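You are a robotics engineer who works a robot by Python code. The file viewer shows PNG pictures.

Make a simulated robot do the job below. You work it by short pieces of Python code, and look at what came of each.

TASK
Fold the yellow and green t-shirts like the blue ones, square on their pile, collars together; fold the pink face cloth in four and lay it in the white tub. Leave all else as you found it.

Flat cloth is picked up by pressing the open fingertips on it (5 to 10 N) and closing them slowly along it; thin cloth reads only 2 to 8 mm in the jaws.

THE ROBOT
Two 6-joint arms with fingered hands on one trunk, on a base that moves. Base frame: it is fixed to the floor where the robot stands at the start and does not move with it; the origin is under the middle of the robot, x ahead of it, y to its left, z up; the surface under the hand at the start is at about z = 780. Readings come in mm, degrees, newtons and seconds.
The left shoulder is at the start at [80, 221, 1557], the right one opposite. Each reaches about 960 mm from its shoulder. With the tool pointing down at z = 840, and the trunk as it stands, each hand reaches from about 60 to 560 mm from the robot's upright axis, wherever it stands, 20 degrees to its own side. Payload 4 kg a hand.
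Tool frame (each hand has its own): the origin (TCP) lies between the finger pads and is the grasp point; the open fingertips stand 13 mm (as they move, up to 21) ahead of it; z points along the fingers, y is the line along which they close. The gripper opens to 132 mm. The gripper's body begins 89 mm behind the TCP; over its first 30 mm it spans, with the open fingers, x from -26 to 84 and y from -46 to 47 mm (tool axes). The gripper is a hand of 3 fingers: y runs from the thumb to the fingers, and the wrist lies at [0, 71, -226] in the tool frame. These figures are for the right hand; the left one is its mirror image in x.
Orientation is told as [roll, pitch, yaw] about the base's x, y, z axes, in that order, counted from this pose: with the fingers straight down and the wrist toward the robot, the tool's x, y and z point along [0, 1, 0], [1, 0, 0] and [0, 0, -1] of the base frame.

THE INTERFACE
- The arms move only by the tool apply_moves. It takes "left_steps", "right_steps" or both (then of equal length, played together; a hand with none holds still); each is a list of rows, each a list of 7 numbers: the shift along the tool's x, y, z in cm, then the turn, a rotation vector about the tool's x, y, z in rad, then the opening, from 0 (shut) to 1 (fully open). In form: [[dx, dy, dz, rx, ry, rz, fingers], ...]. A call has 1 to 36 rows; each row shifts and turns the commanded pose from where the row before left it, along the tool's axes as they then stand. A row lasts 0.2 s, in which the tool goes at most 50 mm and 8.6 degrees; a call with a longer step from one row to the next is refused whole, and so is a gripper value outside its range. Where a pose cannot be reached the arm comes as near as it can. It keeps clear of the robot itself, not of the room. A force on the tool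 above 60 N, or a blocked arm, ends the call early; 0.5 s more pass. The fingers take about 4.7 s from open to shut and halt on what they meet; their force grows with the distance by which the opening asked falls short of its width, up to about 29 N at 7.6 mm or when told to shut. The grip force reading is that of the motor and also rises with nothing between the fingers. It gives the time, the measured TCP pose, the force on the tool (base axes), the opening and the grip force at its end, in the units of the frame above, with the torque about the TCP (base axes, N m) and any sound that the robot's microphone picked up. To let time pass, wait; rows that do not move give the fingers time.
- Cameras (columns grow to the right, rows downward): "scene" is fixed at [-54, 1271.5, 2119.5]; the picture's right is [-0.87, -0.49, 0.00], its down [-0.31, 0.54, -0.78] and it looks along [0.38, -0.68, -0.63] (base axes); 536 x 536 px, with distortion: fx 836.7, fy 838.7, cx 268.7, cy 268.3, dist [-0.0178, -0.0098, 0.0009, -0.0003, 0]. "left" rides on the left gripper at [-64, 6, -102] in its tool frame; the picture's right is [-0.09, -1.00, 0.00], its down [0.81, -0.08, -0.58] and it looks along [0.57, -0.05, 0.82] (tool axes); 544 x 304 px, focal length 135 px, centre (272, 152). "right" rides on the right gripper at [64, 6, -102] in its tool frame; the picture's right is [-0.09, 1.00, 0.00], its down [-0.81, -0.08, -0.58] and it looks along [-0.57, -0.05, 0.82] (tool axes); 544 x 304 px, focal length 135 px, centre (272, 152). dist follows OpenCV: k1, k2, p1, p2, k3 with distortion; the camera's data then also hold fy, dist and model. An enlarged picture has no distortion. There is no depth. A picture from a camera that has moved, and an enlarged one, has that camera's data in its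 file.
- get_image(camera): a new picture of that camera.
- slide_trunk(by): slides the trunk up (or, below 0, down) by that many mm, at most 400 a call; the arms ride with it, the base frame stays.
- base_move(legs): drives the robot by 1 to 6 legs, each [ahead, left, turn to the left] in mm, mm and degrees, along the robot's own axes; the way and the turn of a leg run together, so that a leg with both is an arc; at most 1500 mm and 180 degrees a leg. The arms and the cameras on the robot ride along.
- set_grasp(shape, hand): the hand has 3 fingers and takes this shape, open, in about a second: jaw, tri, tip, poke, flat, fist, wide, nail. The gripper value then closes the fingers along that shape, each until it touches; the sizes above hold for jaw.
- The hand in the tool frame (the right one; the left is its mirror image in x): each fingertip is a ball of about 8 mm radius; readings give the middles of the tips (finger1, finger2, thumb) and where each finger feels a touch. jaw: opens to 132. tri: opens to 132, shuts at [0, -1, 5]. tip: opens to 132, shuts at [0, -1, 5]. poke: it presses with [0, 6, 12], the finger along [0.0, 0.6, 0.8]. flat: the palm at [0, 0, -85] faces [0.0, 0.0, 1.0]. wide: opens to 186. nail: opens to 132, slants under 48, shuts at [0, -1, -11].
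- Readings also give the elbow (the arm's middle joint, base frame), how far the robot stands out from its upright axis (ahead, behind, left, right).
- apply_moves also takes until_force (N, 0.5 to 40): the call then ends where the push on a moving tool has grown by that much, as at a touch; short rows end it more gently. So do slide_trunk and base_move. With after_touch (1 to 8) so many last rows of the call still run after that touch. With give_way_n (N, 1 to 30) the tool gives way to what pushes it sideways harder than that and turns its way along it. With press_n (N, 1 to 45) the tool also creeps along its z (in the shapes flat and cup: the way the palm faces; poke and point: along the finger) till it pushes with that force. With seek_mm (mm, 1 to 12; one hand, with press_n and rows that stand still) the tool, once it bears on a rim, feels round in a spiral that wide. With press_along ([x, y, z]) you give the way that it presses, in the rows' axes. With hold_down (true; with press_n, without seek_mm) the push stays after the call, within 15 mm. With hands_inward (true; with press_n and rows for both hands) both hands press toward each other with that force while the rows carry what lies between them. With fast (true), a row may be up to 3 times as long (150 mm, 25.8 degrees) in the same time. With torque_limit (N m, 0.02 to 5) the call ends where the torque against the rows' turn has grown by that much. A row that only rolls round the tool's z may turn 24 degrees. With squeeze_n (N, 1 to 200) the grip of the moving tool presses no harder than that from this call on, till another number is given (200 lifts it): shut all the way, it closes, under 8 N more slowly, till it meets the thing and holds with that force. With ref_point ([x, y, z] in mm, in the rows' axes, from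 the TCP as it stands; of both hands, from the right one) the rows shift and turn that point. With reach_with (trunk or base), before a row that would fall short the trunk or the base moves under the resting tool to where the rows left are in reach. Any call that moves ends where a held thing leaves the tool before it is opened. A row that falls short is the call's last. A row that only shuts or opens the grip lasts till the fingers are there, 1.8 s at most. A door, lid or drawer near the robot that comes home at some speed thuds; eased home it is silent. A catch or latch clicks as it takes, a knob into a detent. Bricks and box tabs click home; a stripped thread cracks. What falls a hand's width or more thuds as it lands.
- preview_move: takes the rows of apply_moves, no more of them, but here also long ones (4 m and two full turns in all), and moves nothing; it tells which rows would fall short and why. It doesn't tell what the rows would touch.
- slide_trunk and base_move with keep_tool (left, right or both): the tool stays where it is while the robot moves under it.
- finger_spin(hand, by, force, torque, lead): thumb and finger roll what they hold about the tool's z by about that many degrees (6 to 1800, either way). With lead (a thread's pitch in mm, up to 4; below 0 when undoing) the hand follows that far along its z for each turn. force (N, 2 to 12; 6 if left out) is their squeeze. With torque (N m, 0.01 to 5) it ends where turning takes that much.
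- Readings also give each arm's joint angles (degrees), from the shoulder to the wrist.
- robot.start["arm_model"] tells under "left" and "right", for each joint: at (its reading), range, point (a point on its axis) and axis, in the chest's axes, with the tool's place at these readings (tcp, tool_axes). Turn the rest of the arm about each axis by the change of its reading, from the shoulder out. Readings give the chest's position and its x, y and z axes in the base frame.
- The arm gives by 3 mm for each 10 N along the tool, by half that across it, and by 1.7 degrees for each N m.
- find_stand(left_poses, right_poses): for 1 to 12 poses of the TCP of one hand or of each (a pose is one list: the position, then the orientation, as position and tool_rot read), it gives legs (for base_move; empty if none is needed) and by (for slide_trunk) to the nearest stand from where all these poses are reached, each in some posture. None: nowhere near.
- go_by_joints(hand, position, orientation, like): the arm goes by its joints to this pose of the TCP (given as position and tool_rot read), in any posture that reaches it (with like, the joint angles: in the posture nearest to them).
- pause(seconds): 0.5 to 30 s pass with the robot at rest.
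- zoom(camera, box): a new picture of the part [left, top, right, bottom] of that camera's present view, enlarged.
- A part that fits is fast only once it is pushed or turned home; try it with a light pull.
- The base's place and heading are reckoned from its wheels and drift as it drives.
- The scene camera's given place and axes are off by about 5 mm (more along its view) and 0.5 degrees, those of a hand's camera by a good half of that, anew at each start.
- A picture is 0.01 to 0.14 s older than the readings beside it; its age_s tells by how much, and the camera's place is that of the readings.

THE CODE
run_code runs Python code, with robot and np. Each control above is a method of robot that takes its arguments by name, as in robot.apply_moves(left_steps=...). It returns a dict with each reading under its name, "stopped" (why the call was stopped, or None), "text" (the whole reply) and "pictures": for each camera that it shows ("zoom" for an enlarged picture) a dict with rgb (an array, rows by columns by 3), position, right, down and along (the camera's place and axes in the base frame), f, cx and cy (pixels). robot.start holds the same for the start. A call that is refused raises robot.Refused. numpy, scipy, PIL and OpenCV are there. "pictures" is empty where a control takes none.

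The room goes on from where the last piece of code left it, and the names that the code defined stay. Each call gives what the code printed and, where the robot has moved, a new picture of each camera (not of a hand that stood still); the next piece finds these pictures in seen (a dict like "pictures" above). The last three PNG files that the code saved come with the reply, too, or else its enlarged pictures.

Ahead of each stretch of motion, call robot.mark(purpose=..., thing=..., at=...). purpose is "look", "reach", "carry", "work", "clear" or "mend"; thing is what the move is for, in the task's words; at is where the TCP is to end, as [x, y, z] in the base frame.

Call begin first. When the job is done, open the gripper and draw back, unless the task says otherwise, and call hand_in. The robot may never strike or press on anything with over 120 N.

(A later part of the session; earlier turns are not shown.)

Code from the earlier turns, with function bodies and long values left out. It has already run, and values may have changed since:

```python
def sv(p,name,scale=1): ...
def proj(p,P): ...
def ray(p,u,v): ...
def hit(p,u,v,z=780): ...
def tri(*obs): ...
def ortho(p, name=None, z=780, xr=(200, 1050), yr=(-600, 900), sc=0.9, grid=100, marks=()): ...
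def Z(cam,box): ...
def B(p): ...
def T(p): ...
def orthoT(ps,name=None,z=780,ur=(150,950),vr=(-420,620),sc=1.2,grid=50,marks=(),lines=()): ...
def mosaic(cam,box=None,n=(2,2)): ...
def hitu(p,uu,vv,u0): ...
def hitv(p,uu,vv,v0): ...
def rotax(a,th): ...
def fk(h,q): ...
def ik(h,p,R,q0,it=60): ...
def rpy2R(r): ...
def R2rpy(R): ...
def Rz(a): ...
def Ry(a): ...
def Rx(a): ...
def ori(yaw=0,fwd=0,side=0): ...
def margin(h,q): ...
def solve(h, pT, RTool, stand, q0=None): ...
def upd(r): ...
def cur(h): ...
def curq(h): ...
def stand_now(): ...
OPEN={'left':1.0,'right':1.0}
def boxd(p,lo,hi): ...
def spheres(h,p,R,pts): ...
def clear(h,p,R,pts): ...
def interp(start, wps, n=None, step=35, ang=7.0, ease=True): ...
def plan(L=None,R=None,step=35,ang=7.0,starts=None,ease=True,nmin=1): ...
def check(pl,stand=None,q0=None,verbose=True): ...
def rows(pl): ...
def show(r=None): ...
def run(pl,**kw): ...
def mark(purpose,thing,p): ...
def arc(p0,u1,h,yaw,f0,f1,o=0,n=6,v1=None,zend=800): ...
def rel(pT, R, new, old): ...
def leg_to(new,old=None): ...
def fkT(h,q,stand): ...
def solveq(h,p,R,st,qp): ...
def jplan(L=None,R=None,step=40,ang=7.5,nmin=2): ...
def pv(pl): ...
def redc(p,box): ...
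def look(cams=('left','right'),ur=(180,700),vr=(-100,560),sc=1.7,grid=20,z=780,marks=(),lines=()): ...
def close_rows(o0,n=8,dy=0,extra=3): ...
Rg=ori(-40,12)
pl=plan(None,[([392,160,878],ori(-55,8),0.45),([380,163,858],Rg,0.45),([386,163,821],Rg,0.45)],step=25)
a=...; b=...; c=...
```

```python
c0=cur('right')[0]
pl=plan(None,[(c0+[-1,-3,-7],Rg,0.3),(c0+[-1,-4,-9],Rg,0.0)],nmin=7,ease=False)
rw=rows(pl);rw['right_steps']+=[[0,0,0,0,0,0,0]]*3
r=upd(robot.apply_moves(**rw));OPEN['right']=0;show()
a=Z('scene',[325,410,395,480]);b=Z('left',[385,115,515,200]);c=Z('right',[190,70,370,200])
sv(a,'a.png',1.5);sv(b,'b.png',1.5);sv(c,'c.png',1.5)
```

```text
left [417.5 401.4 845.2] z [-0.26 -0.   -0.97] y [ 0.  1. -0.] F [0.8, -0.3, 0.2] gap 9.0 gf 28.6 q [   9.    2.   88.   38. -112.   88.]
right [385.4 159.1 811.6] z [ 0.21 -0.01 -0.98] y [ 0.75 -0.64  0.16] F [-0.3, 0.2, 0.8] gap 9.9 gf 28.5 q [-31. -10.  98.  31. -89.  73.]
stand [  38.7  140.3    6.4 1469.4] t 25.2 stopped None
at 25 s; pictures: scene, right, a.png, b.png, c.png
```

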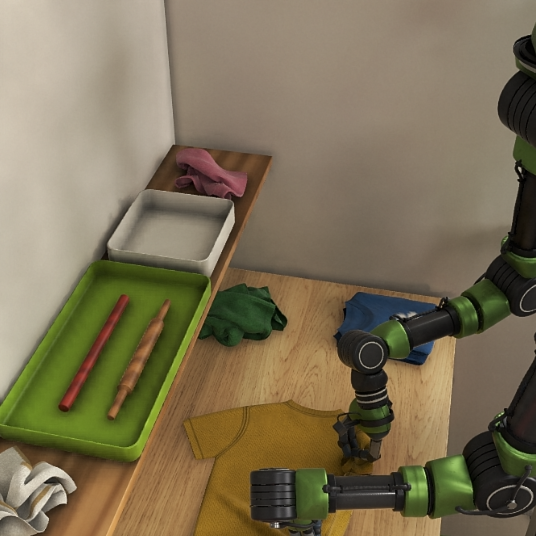

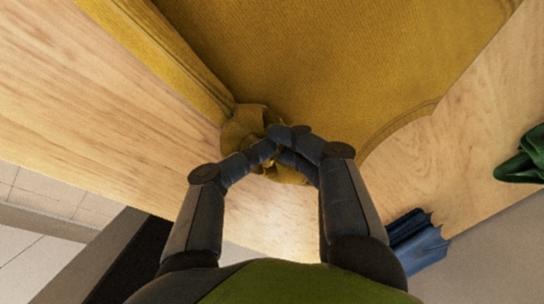

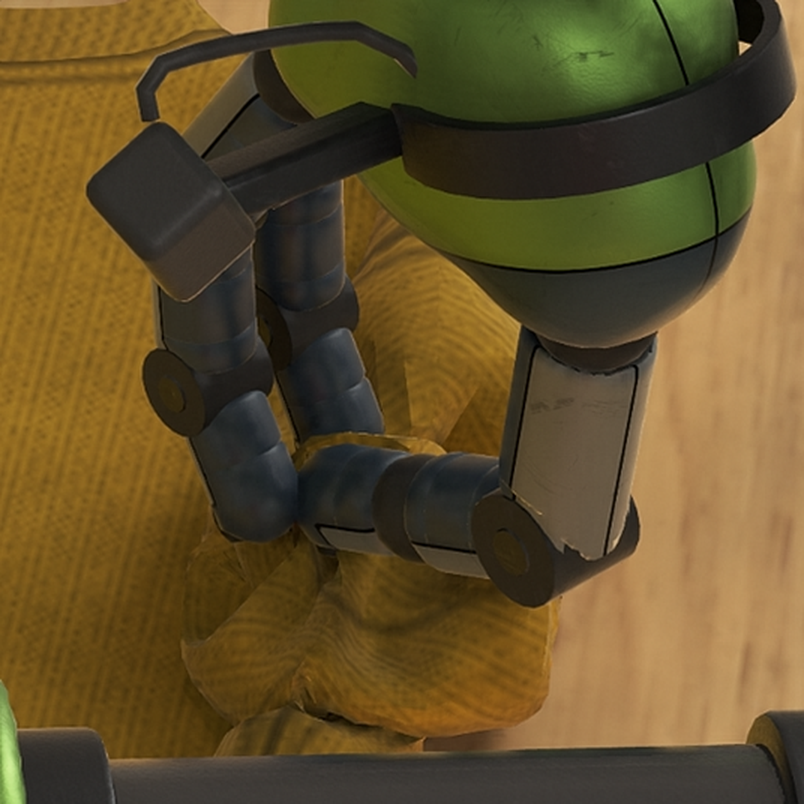

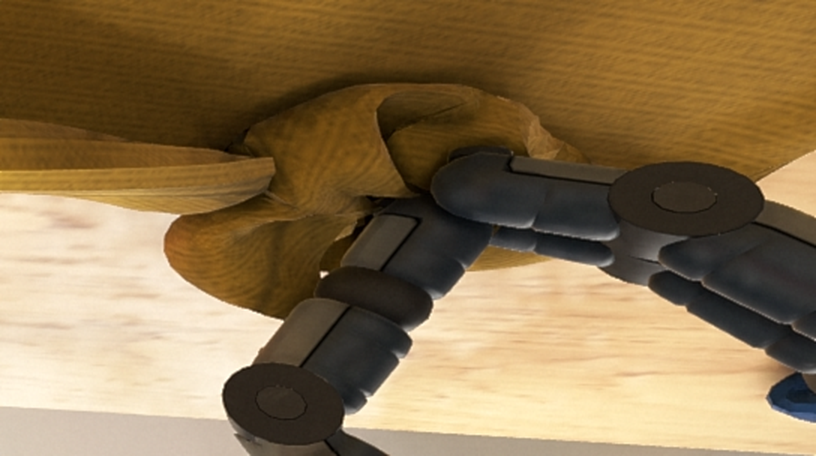

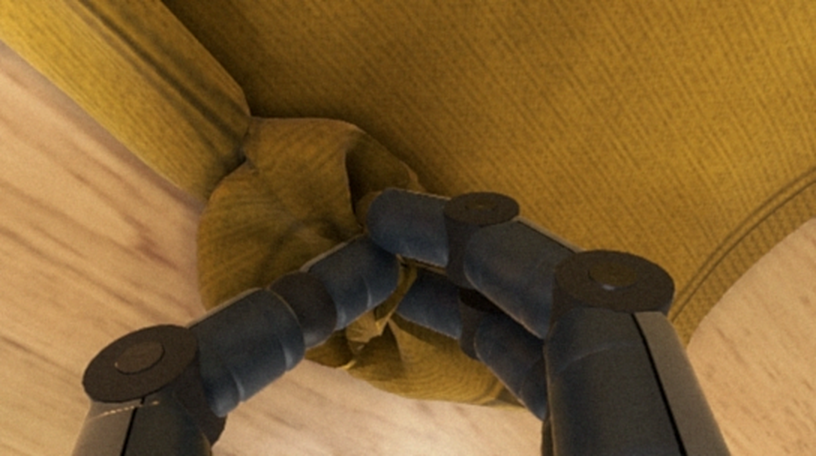

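```python
pl=plan([([425,402,845],ori(90,-17),0),([442,403,836],ori(90,-21),0),([456,404,818],ori(90,-25),0)],
        [([415,152,858],ori(-55,3),0),([470,147,862],ori(-75,-10),0),([518,143,822],ori(-90,-22),0)],step=22);check(pl)
if pv(pl):
    mark('work','yellow t-shirt',[518,143,822])
    r=run(pl);show()
    K=look(('scene','left','right'),ur=(280,780),vr=(-60,520),sc=1.6,z=785)
```

```text
left {'n': 10, 'err': np.float64(0.2), 'margin': 3, 'jump': 4, 'clear': (64, 'table', 10), 'q': array([   7.,   16.,   64.,   36., -109.,   89.])}
right {'n': 10, 'err': np.float64(0.0), 'margin': 19, 'jump': 10, 'clear': (31, 'shelf', 10), 'q': array([-11.,  18.,  63.,  44., -88., 111.])}
arm-arm 138
['every row is in reach']
left [454.7 403.3 818.3] z [-0.42 -0.   -0.91] y [ 0.01  1.   -0.  ] F [1.6, -1.0, 0.7] gap 9.0 gf 28.7 q [   7.   16.   65.   36. -110.   89.]
right [517.3 143.  823.2] z [-0.37 -0.   -0.93] y [ 0. -1.  0.] F [-2.5, -0.9, 0.7] gap 6.6 gf 29.2 q [-11.  17.  64.  44. -88. 111.]
stand [  38.7  140.3    6.4 1469.4] t 27.9 stopped None
at 28 s; pictures: scene, right, left, a.png, b.png, c.png
```

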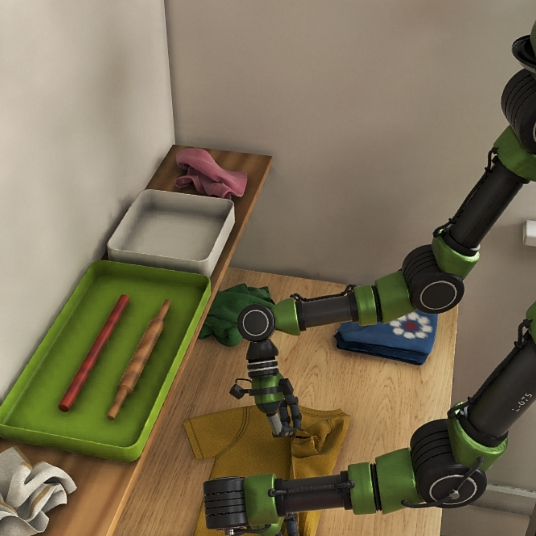

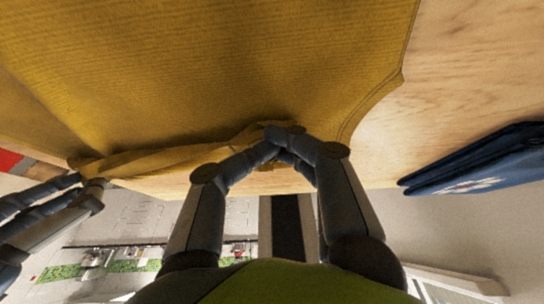

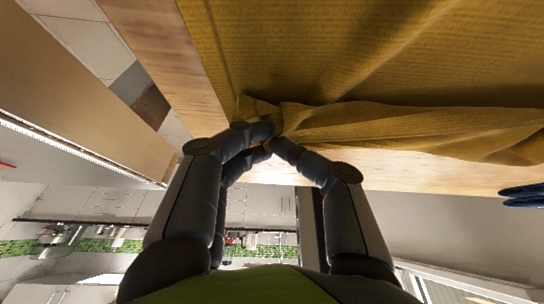

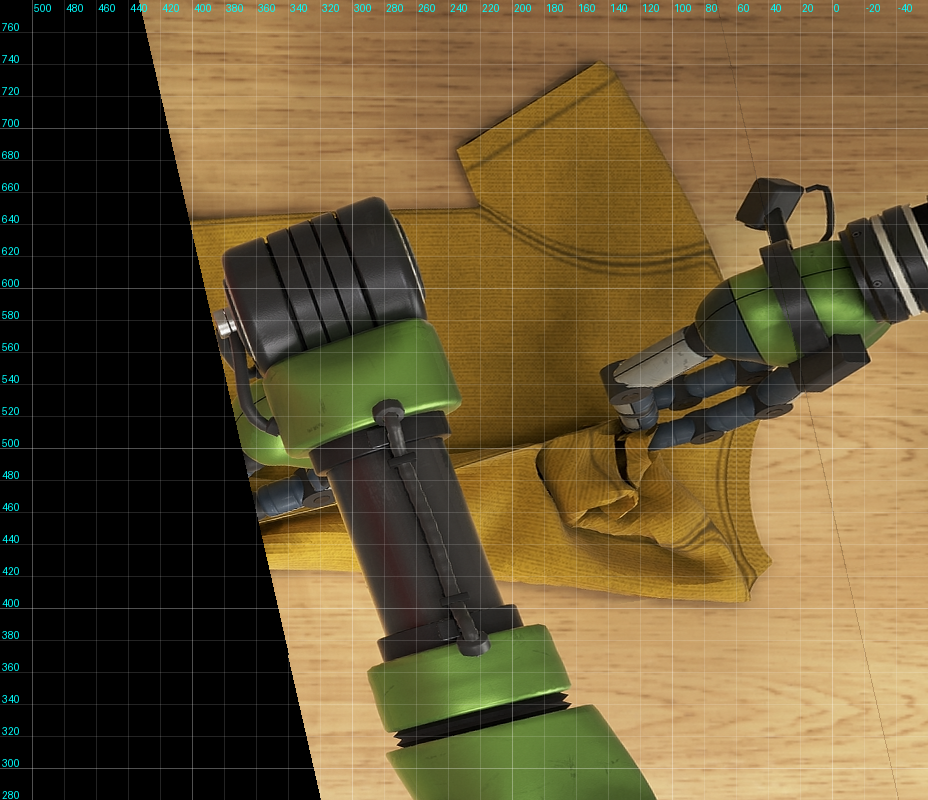

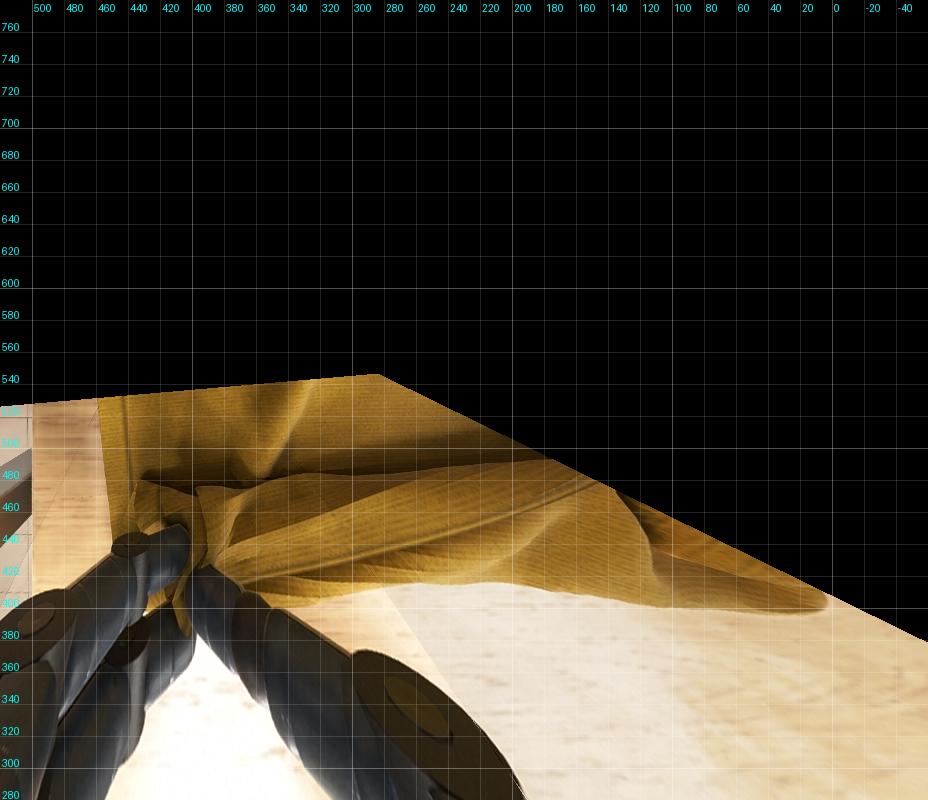

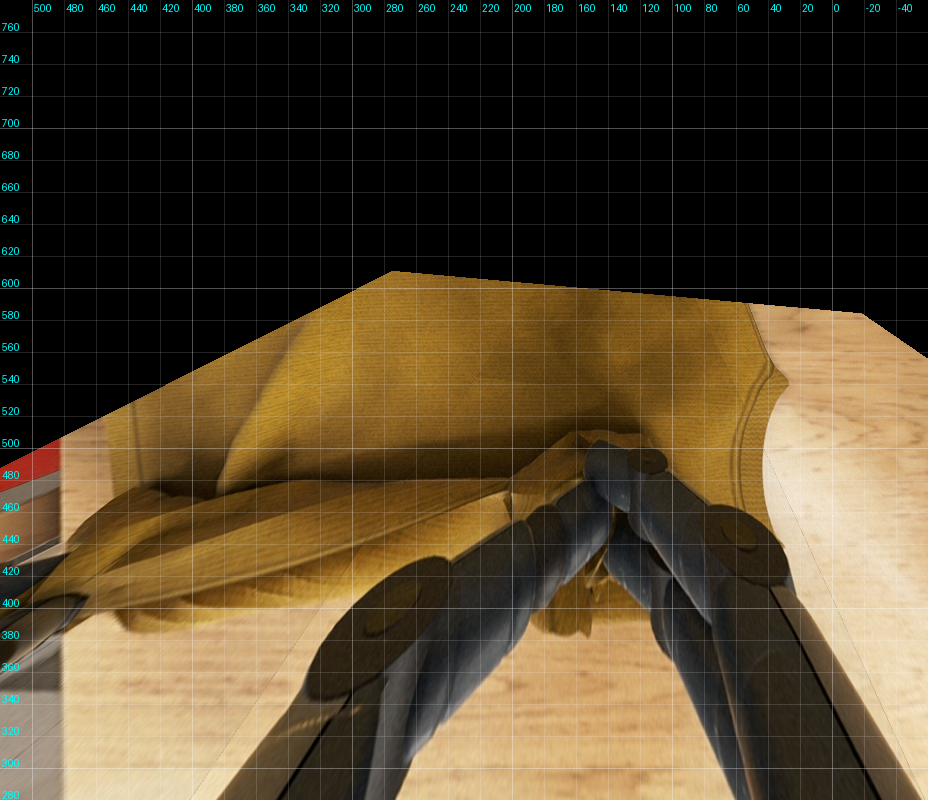

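```python
pl=plan([([430,404,810],ori(90,-25),0)],[([498,143,815],ori(-90,-25),0)],step=10);check(pl)
r=run(pl);show()
S=[robot.get_image(camera='scene')['pictures']['scene']]+mosaic('scene',[200,380,380,536],(1,1))
orthoT(S,'a.png',ur=(330,680),vr=(0,450),sc=2,grid=20,z=785)
```

```text
left {'n': 4, 'err': np.float64(0.1), 'margin': 5, 'jump': 1, 'clear': (56, 'table', 4), 'q': array([   7.,   12.,   68.,   36., -110.,   89.])}
right {'n': 4, 'err': np.float64(0.0), 'margin': 26, 'jump': 0, 'clear': (31, 'shelf', 0), 'q': array([-11.,  17.,  62.,  45., -89., 112.])}
arm-arm 180
left [431.1 404.  809.7] z [-0.43  0.   -0.9 ] y [-0.01  1.    0.  ] F [2.4, -1.2, 0.7] gap 9.0 gf 28.9 q [   8.   12.   68.   35. -110.   89.]
right [498.8 143.6 814.6] z [-0.42  0.   -0.91] y [ 0. -1. -0.] F [-0.7, 1.2, 0.2] gap 6.6 gf 28.5 q [-12.  16.  63.  45. -89. 112.]
stand [  38.7  140.3    6.4 1469.4] t 29.1 stopped None
at 29 s; pictures: scene, right, left, a.png
```

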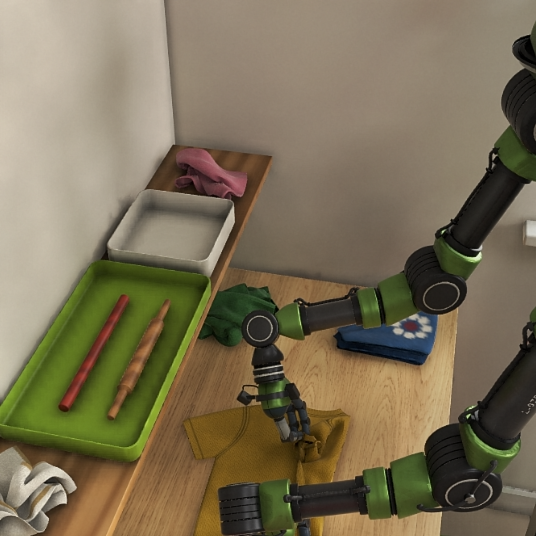

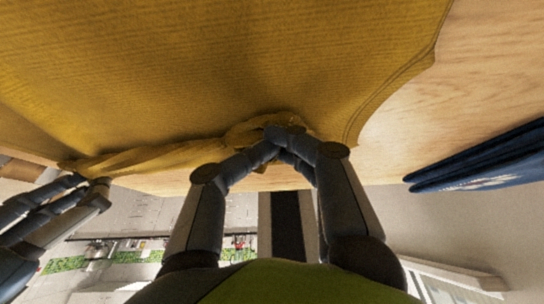

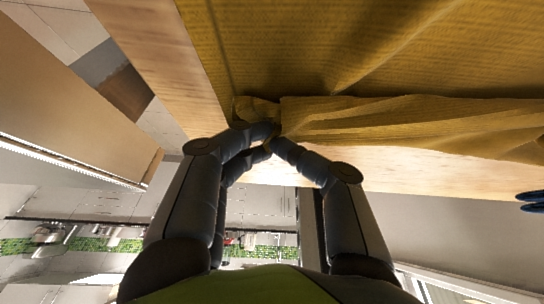

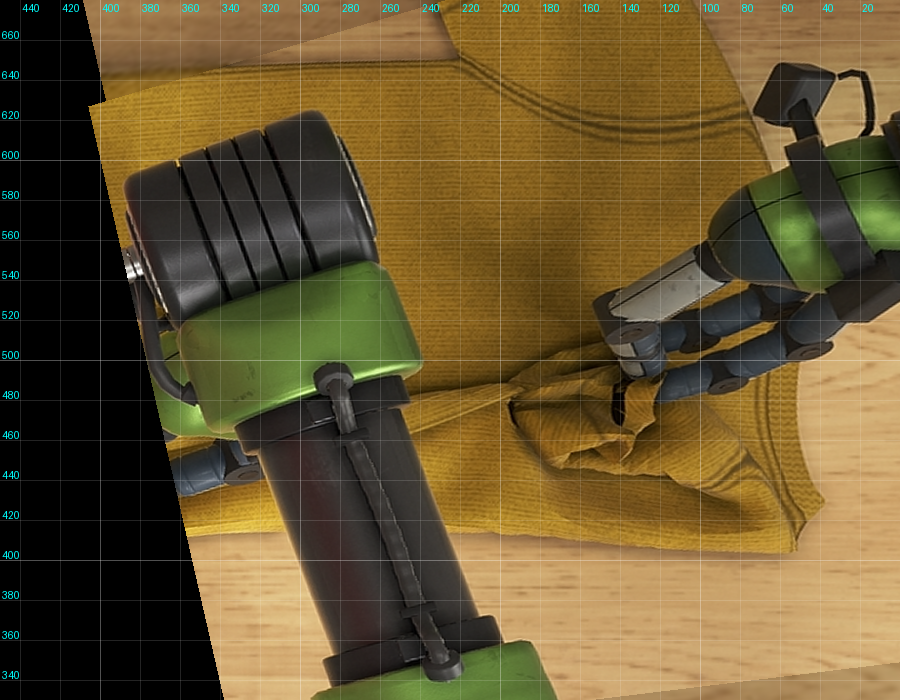

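```python
cl,cr=cur('left')[0],cur('right')[0]
mark('clear','yellow t-shirt',[540,130,900])
r=upd(robot.apply_moves(left_steps=[[0,0,0,0,0,0,0.3]],right_steps=[[0,0,0,0,0,0,0.3]]));OPEN.update(left=.3,right=.3)
pl=plan([(cl+[12,0,30],ori(90,-15),0.33),([520,420,900],ori(90,10),0.4)],[(cr+[12,0,30],ori(-90,-15),0.33),([550,130,900],ori(-90,10),0.4)],step=30);check(pl)
r=run(pl);show()
K=look(('scene','left','right'),ur=(330,780),vr=(-20,520),sc=1.8,z=785)
```

```text
left {'n': 7, 'err': np.float64(0.0), 'margin': 5, 'jump': 8, 'clear': (56, 'table', 0), 'q': array([  11.,    4.,   96.,   42., -102.,   77.])}
right {'n': 7, 'err': np.float64(0.0), 'margin': 26, 'jump': 8, 'clear': (43, 'shelf', 1), 'q': array([-13.,   1.,  99.,  35., -79., 106.])}
arm-arm 182
left [519.7 420.8 900. ] z [ 0.17  0.   -0.99] y [-0.  1.  0.] F [0.1, 0.5, 0.2] gap 51.6 gf 0.0 q [  12.    4.   97.   42. -102.   77.]
right [550.4 129.3 899.8] z [ 0.17  0.   -0.99] y [-0. -1. -0.] F [-0.1, 0.0, -1.0] gap 52.5 gf 0.0 q [-13.   2.  99.  35. -79. 106.]
stand [  38.7  140.3    6.4 1469.4] t 32.4 stopped None
at 32 s; pictures: scene, right, left, a.png, b.png, c.png
```

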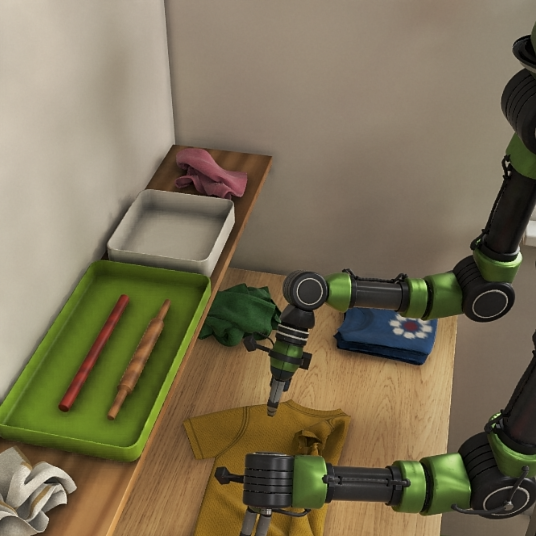

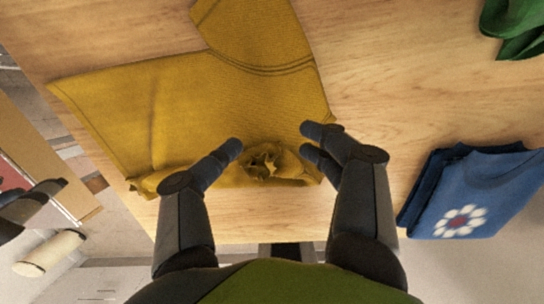

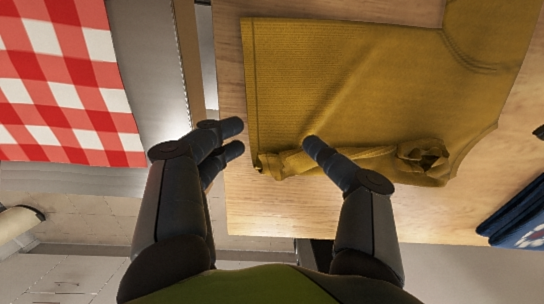

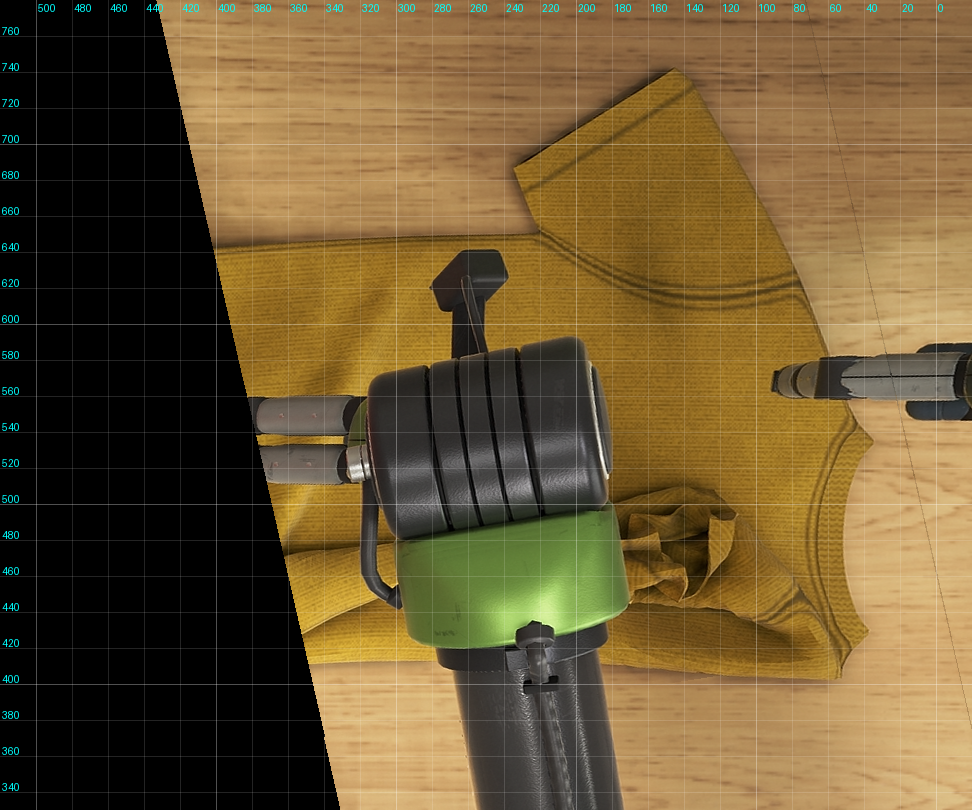

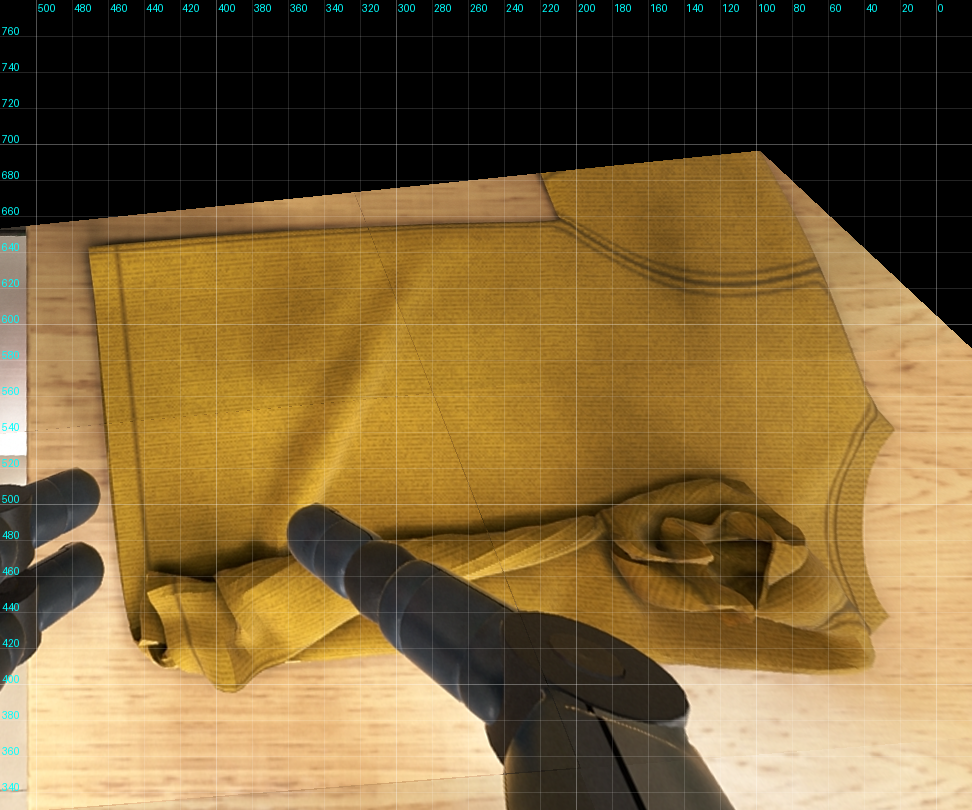

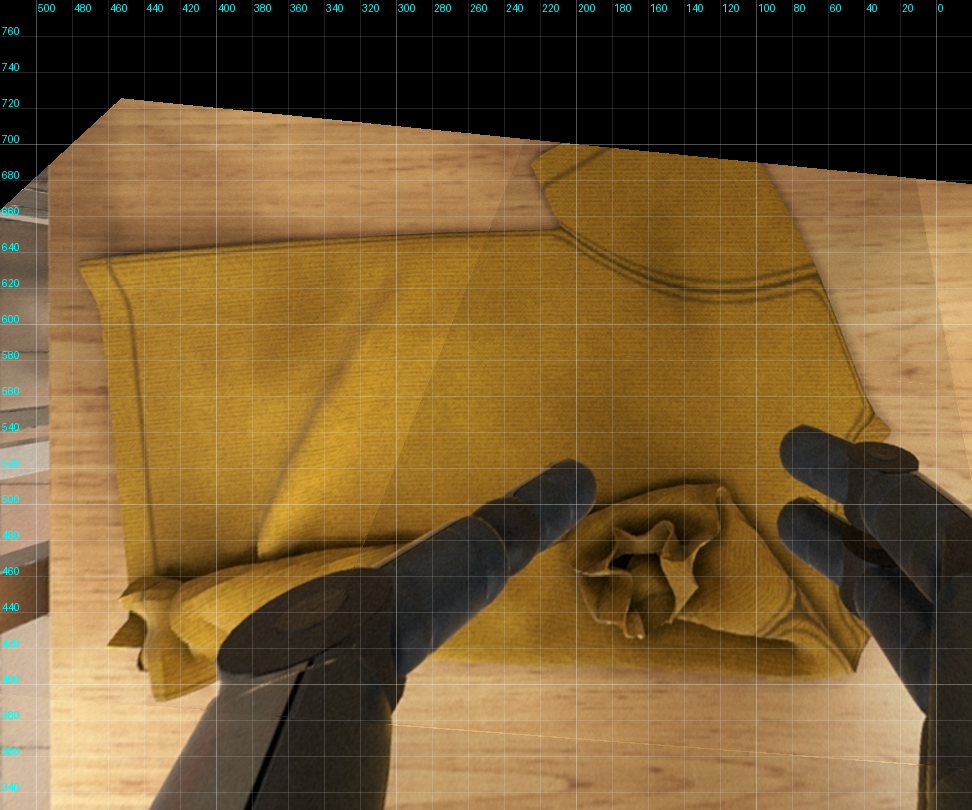

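```python
a=Z('right',[215,125,335,200]);b=Z('left',[240,125,340,195]);c=Z('left',[360,120,480,200])
sv(a,'a.png',2);sv(b,'b.png',2);sv(c,'c.png',2)
```

```text
at 32 s; pictures: a.png, b.png, c.png
```

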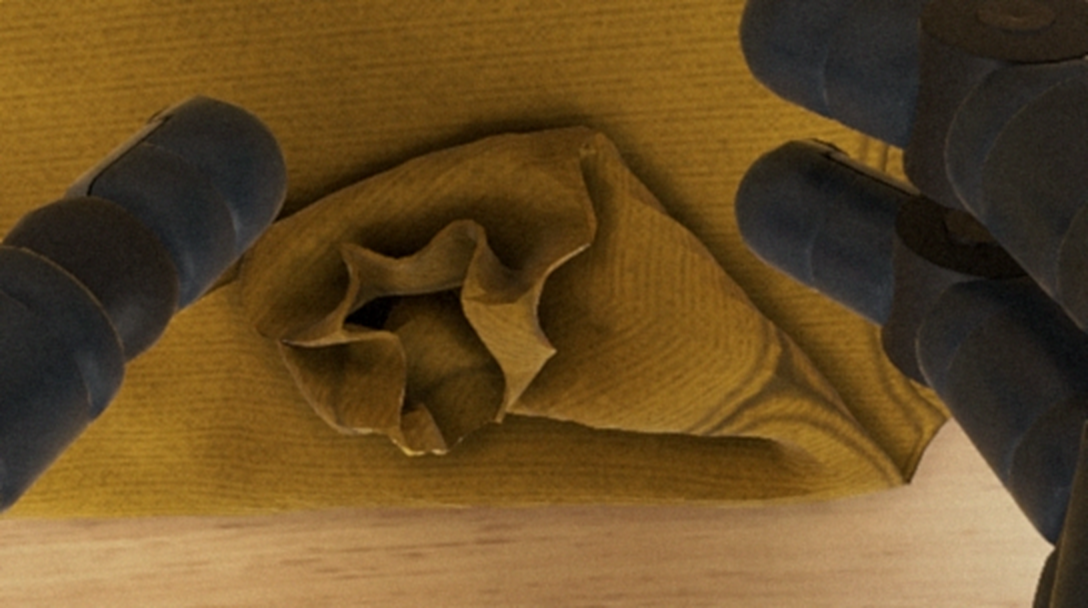

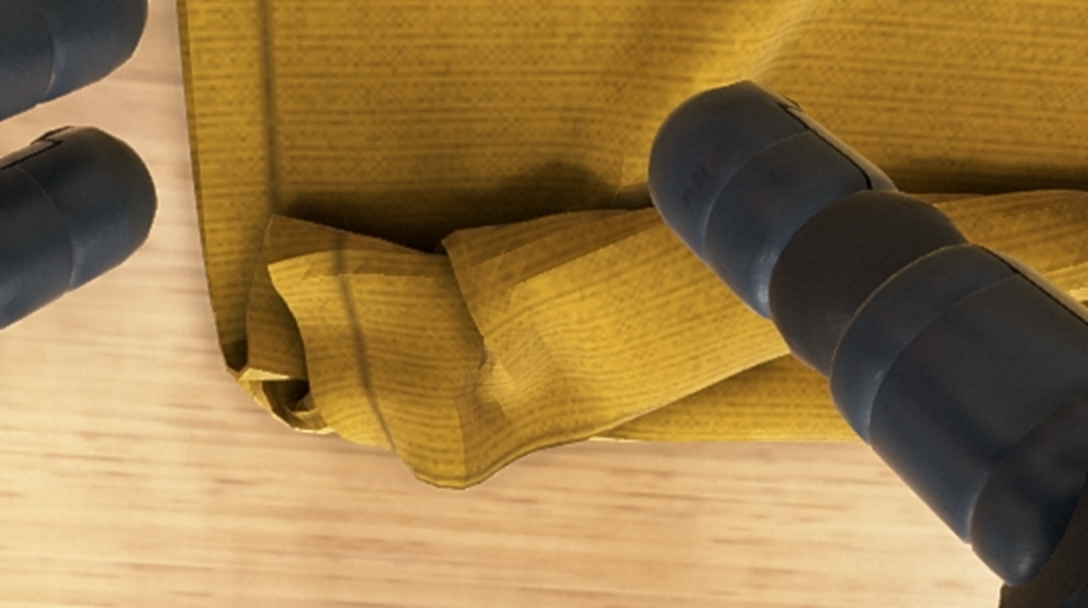

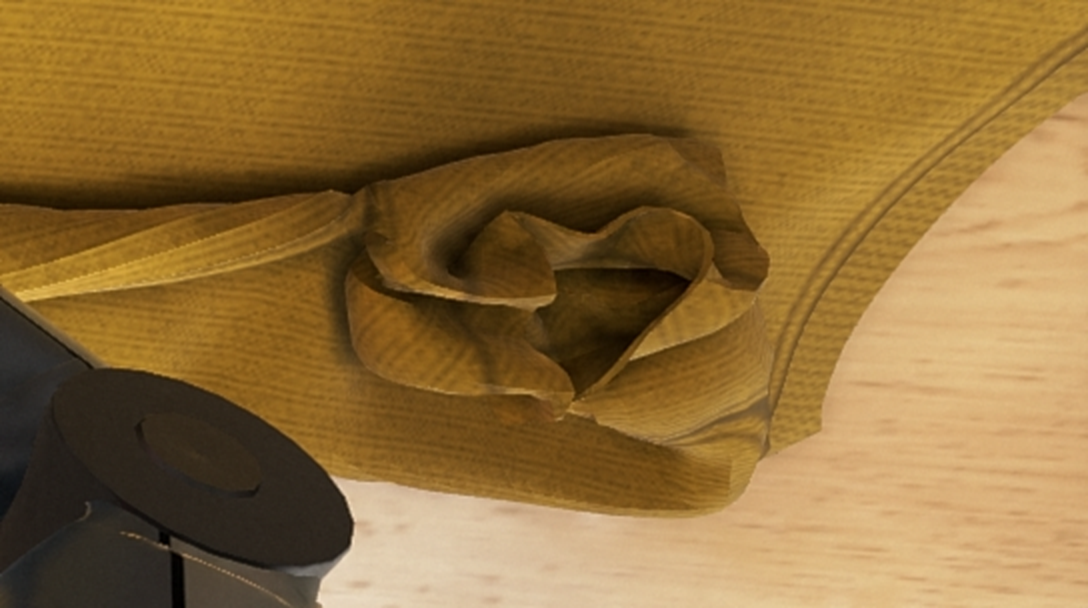

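```python
mark('mend','yellow t-shirt',[560,180,810])
pl=plan([([420,408,880],ori(90,5),0.15),([382,402,845],ori(90,0),0.12),([384,402,812],ori(90,0),0.12)],
        [([450,132,885],ori(-85,5),0.15),([412,136,850],ori(-80,0),0.15),([414,140,818],ori(-80,-3),0.15)],step=30);check(pl)
r=run(pl)
pl=plan([([430,403,811],ori(90,0),0.12),([468,404,811],ori(90,-5),0.12)],[([455,153,817],ori(-80,-10),0.15),([497,166,816],ori(-80,-15),0.15)],step=15);check(pl)
r=run(pl);show()
a=Z('scene',[260,390,360,490]);sv(a,'a.png',1.5)
```

```text
left {'n': 8, 'err': np.float64(0.0), 'margin': 9, 'jump': 5, 'clear': (64, 'table', 8), 'q': array([  13.,  -10.,   97.,   38., -100.,   73.])}
right {'n': 8, 'err': np.float64(0.0), 'margin': 33, 'jump': 6, 'clear': (70, 'table', 8), 'q': array([-19.,  -8.,  96.,  40., -81., 102.])}
arm-arm 179
left {'n': 7, 'err': np.float64(0.2), 'margin': 15, 'jump': 3, 'clear': (63, 'table', 7), 'q': array([   9.,    5.,   81.,   38., -100.,   79.])}
right {'n': 7, 'err': np.float64(0.0), 'margin': 27, 'jump': 5, 'clear': (60, 'shelf', 7), 'q': array([-15.,  13.,  69.,  45., -88., 103.])}
arm-arm 157
left [467.4 404.  810.8] z [-0.09  0.   -1.  ] y [-0.  1.  0.] F [0.6, 0.0, 0.3] gap 16.8 gf 0.1 q [   9.    5.   81.   38. -100.   79.]
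right [497.5 166.2 816.2] z [-0.26 -0.   -0.96] y [ 0.17 -0.98 -0.04] F [-1.4, -0.7, 0.1] gap 18.6 gf 0.1 q [-15.  13.  69.  44. -88. 103.]
stand [  38.7  140.3    6.4 1469.4] t 36.7 stopped None
at 37 s; pictures: scene, right, left, a.png
```

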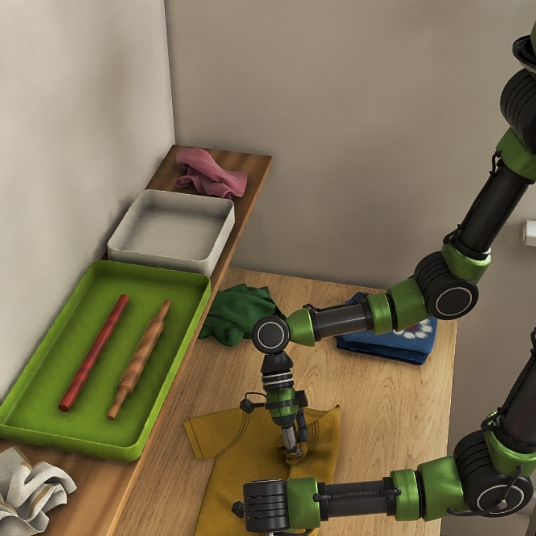

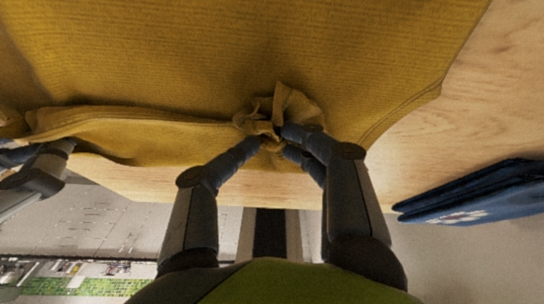

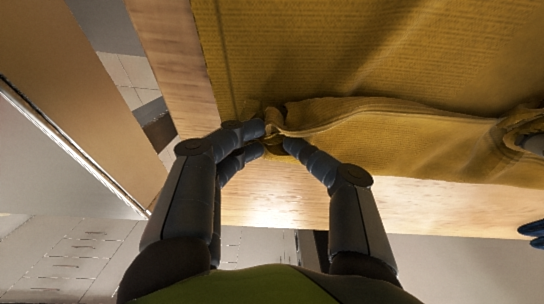

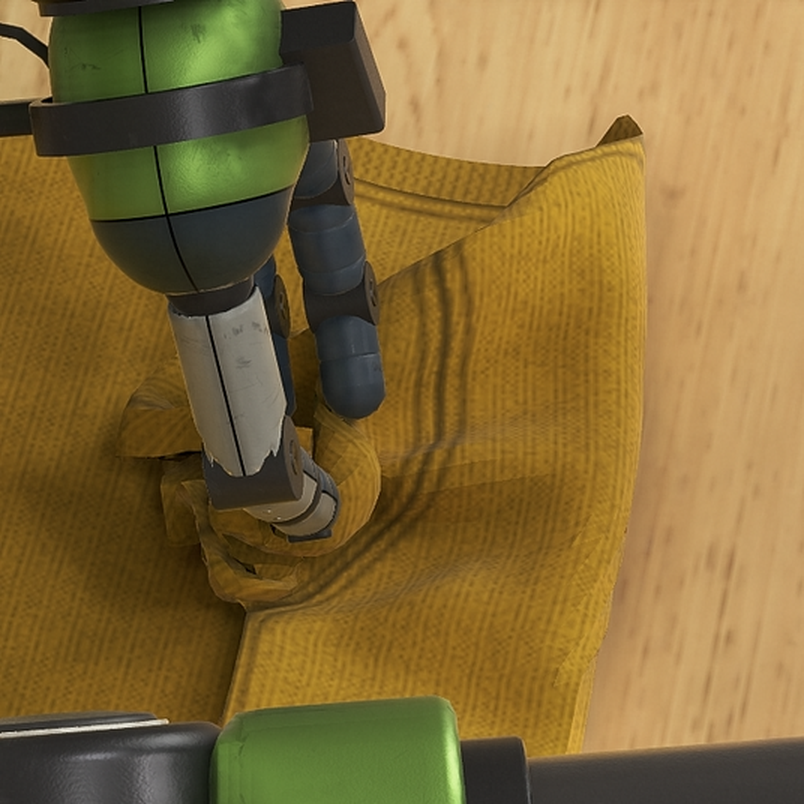

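```python
S=[robot.get_image(camera='scene')['pictures']['scene']]+mosaic('scene',[200,380,380,536],(1,1))
orthoT(S,'a.png',ur=(330,680),vr=(0,450),sc=2,grid=20,z=785)
b=Z('left',[190,70,400,200]);c=Z('right',[190,60,370,190]);sv(b,'b.png',1.8);sv(c,'c.png',1.8)
```

```text
at 37 s; pictures: a.png, b.png, c.png
```

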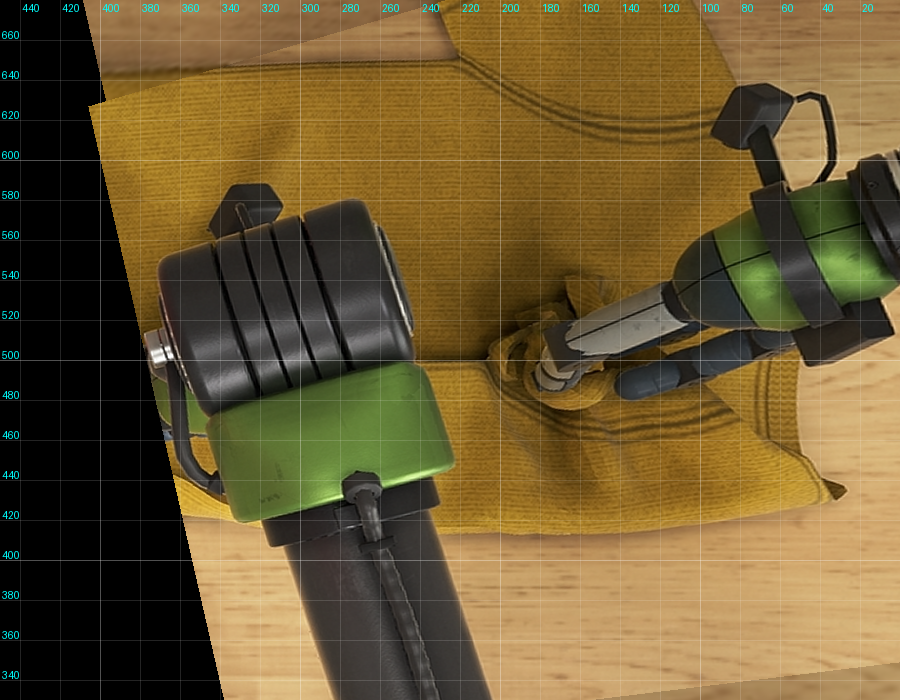

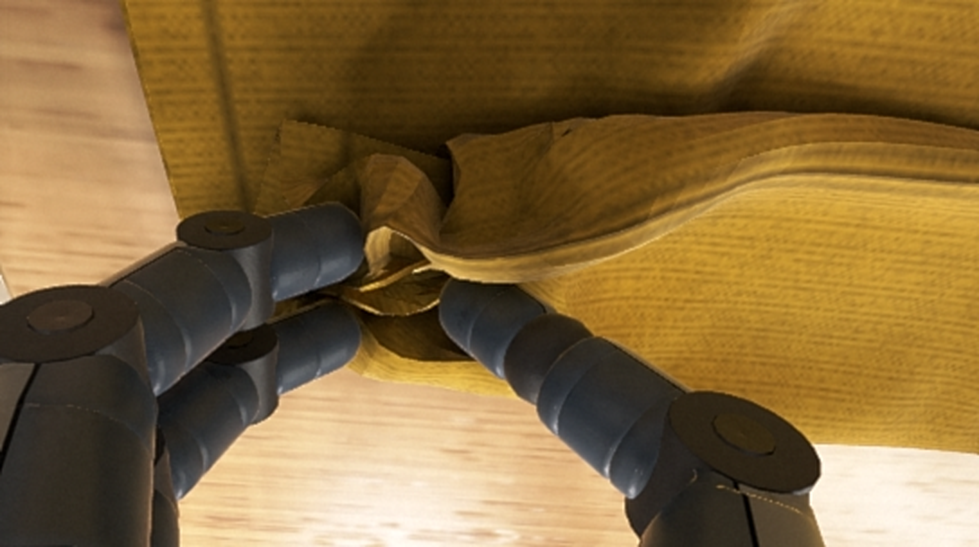

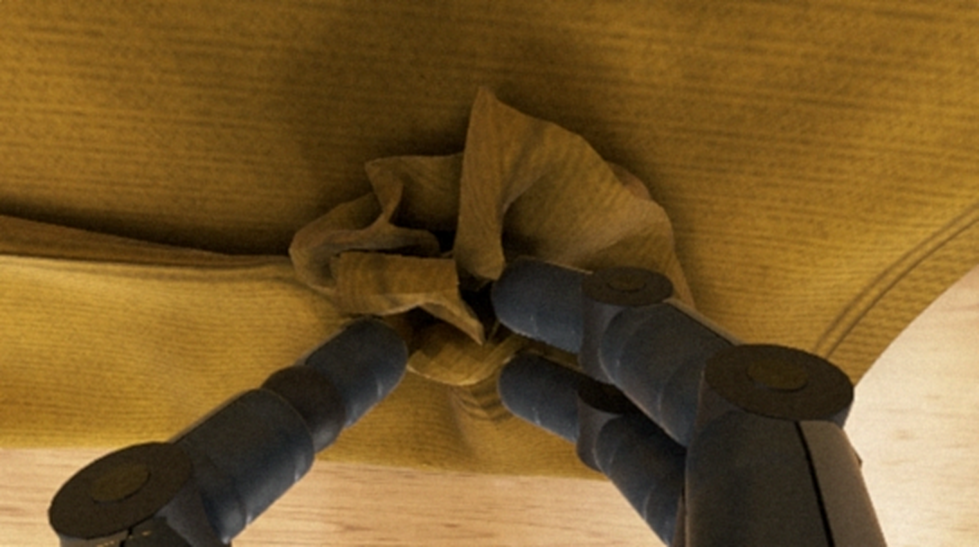

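```python
pl=plan([([495,405,809],ori(90,-8),0.12),([522,406,808],ori(90,-10),0.12),([545,408,825],ori(90,-5),0.12),([550,415,890],ori(90,10),0.3)],
        [([520,166,816],ori(-82,-18),0.15),([550,165,815],ori(-85,-20),0.15),([575,163,828],ori(-88,-10),0.15),([570,140,895],ori(-90,12),0.3)],step=18);check(pl)
r=run(pl);show()
K=look(('scene','left','right'),ur=(330,780),vr=(-20,520),sc=1.8,z=785)
```

```text
left {'n': 10, 'err': np.float64(0.0), 'margin': 15, 'jump': 6, 'clear': (55, 'shelf', 5), 'q': array([  9.,   8.,  90.,  41., -98.,  77.])}
right {'n': 10, 'err': np.float64(0.2), 'margin': 27, 'jump': 9, 'clear': (8, 'shelf', 5), 'q': array([-14.,   4.,  96.,  34., -76., 104.])}
arm-arm 157
left [550.9 414.8 890.2] z [ 0.17  0.   -0.99] y [0.01 1.   0.  ] F [0.1, 0.4, 0.5] gap 39.3 gf 0.0 q [ 10.   8.  90.  41. -99.  77.]
right [570.6 140.1 894.9] z [ 0.21  0.   -0.98] y [ 0. -1.  0.] F [-0.2, 0.5, -1.2] gap 38.1 gf 0.0 q [-14.   4.  96.  34. -76. 105.]
stand [  38.7  140.3    6.4 1469.4] t 39.3 stopped None
at 39 s; pictures: scene, right, left, a.png, b.png, c.png
```

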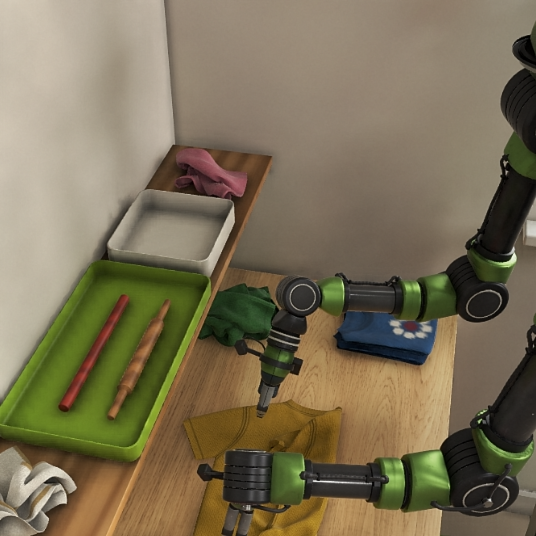

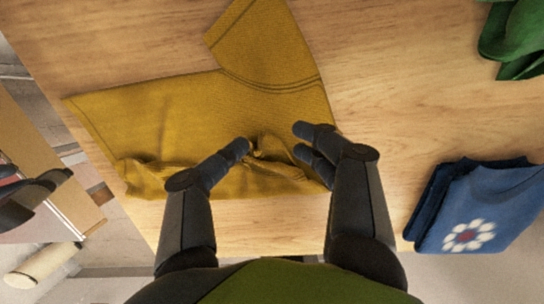

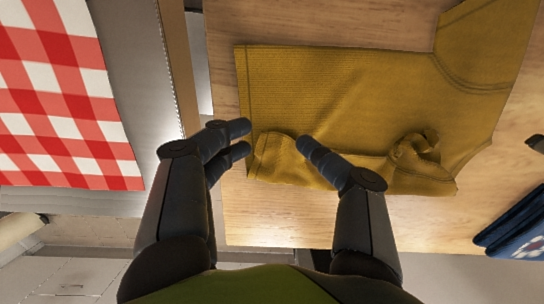

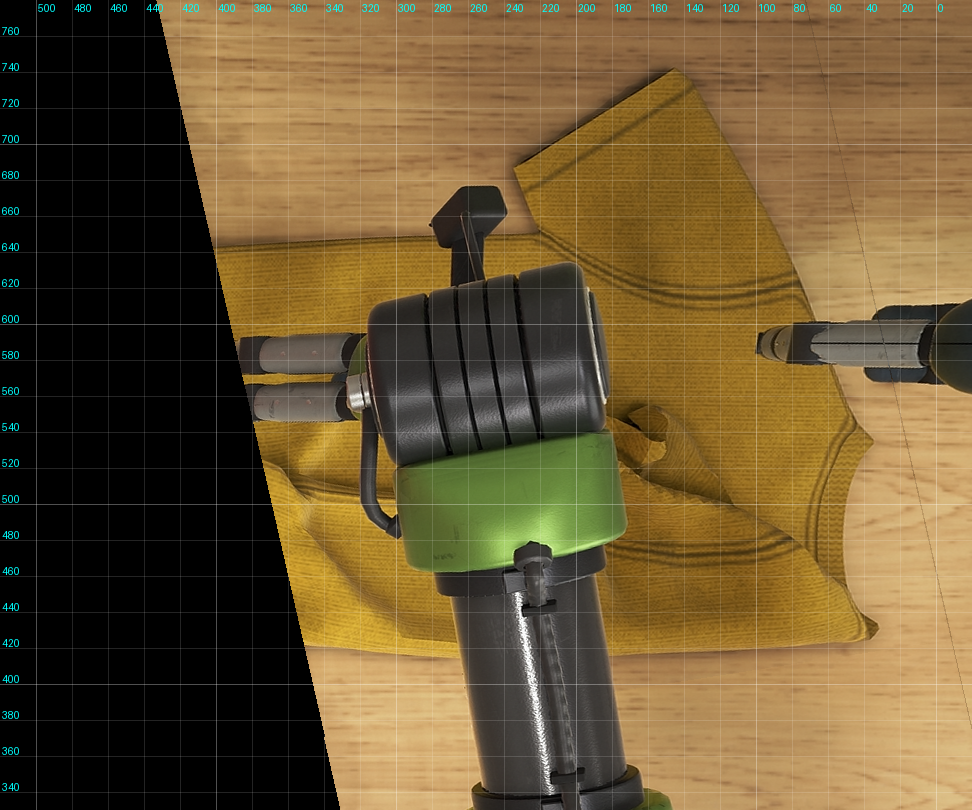

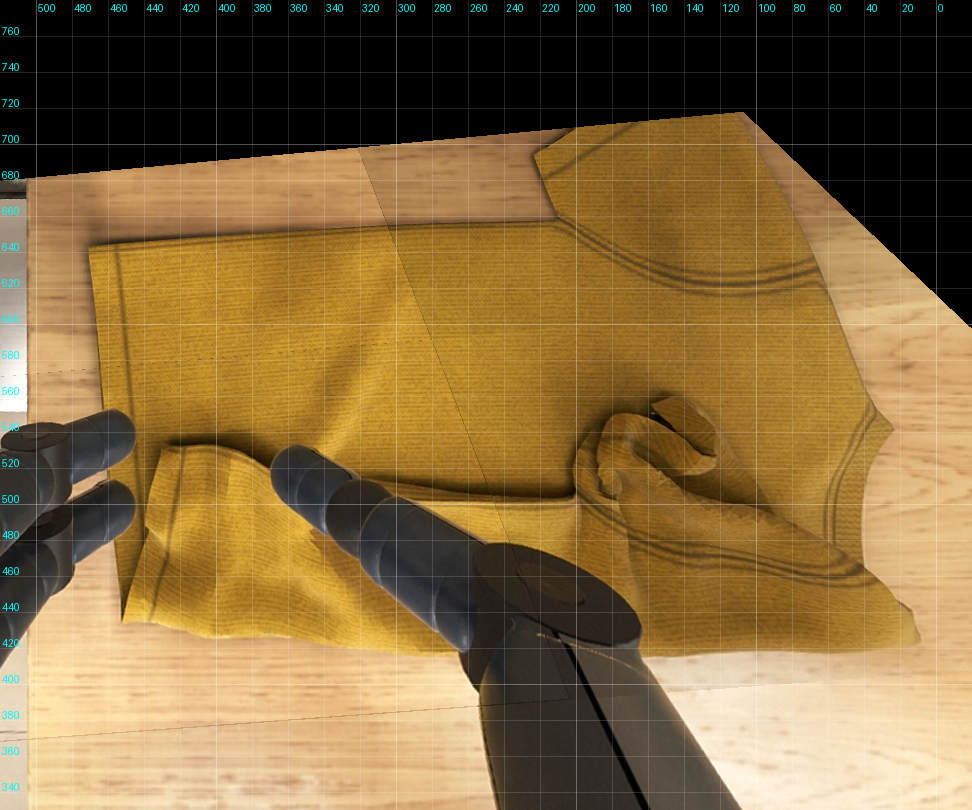

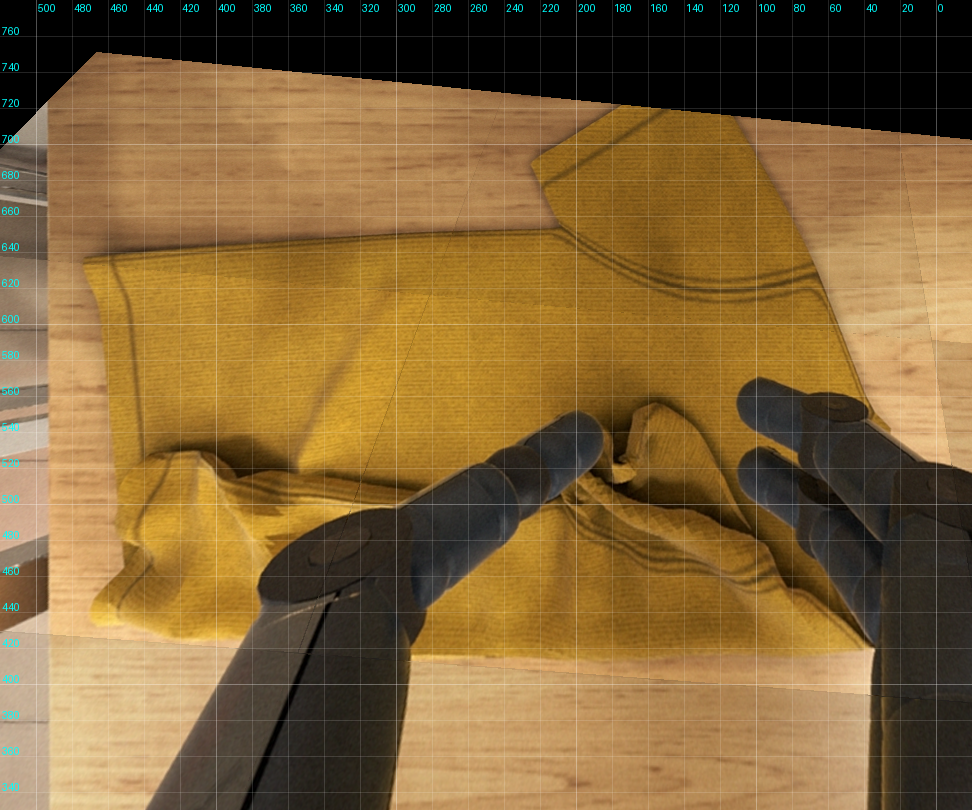

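```python
a=Z('right',[205,110,335,200]);b=Z('left',[225,115,345,200]);c=Z('left',[360,115,470,200])
sv(a,'a.png',2);sv(b,'b.png',2);sv(c,'c.png',2)
```

```text
at 39 s; pictures: a.png, b.png, c.png
```

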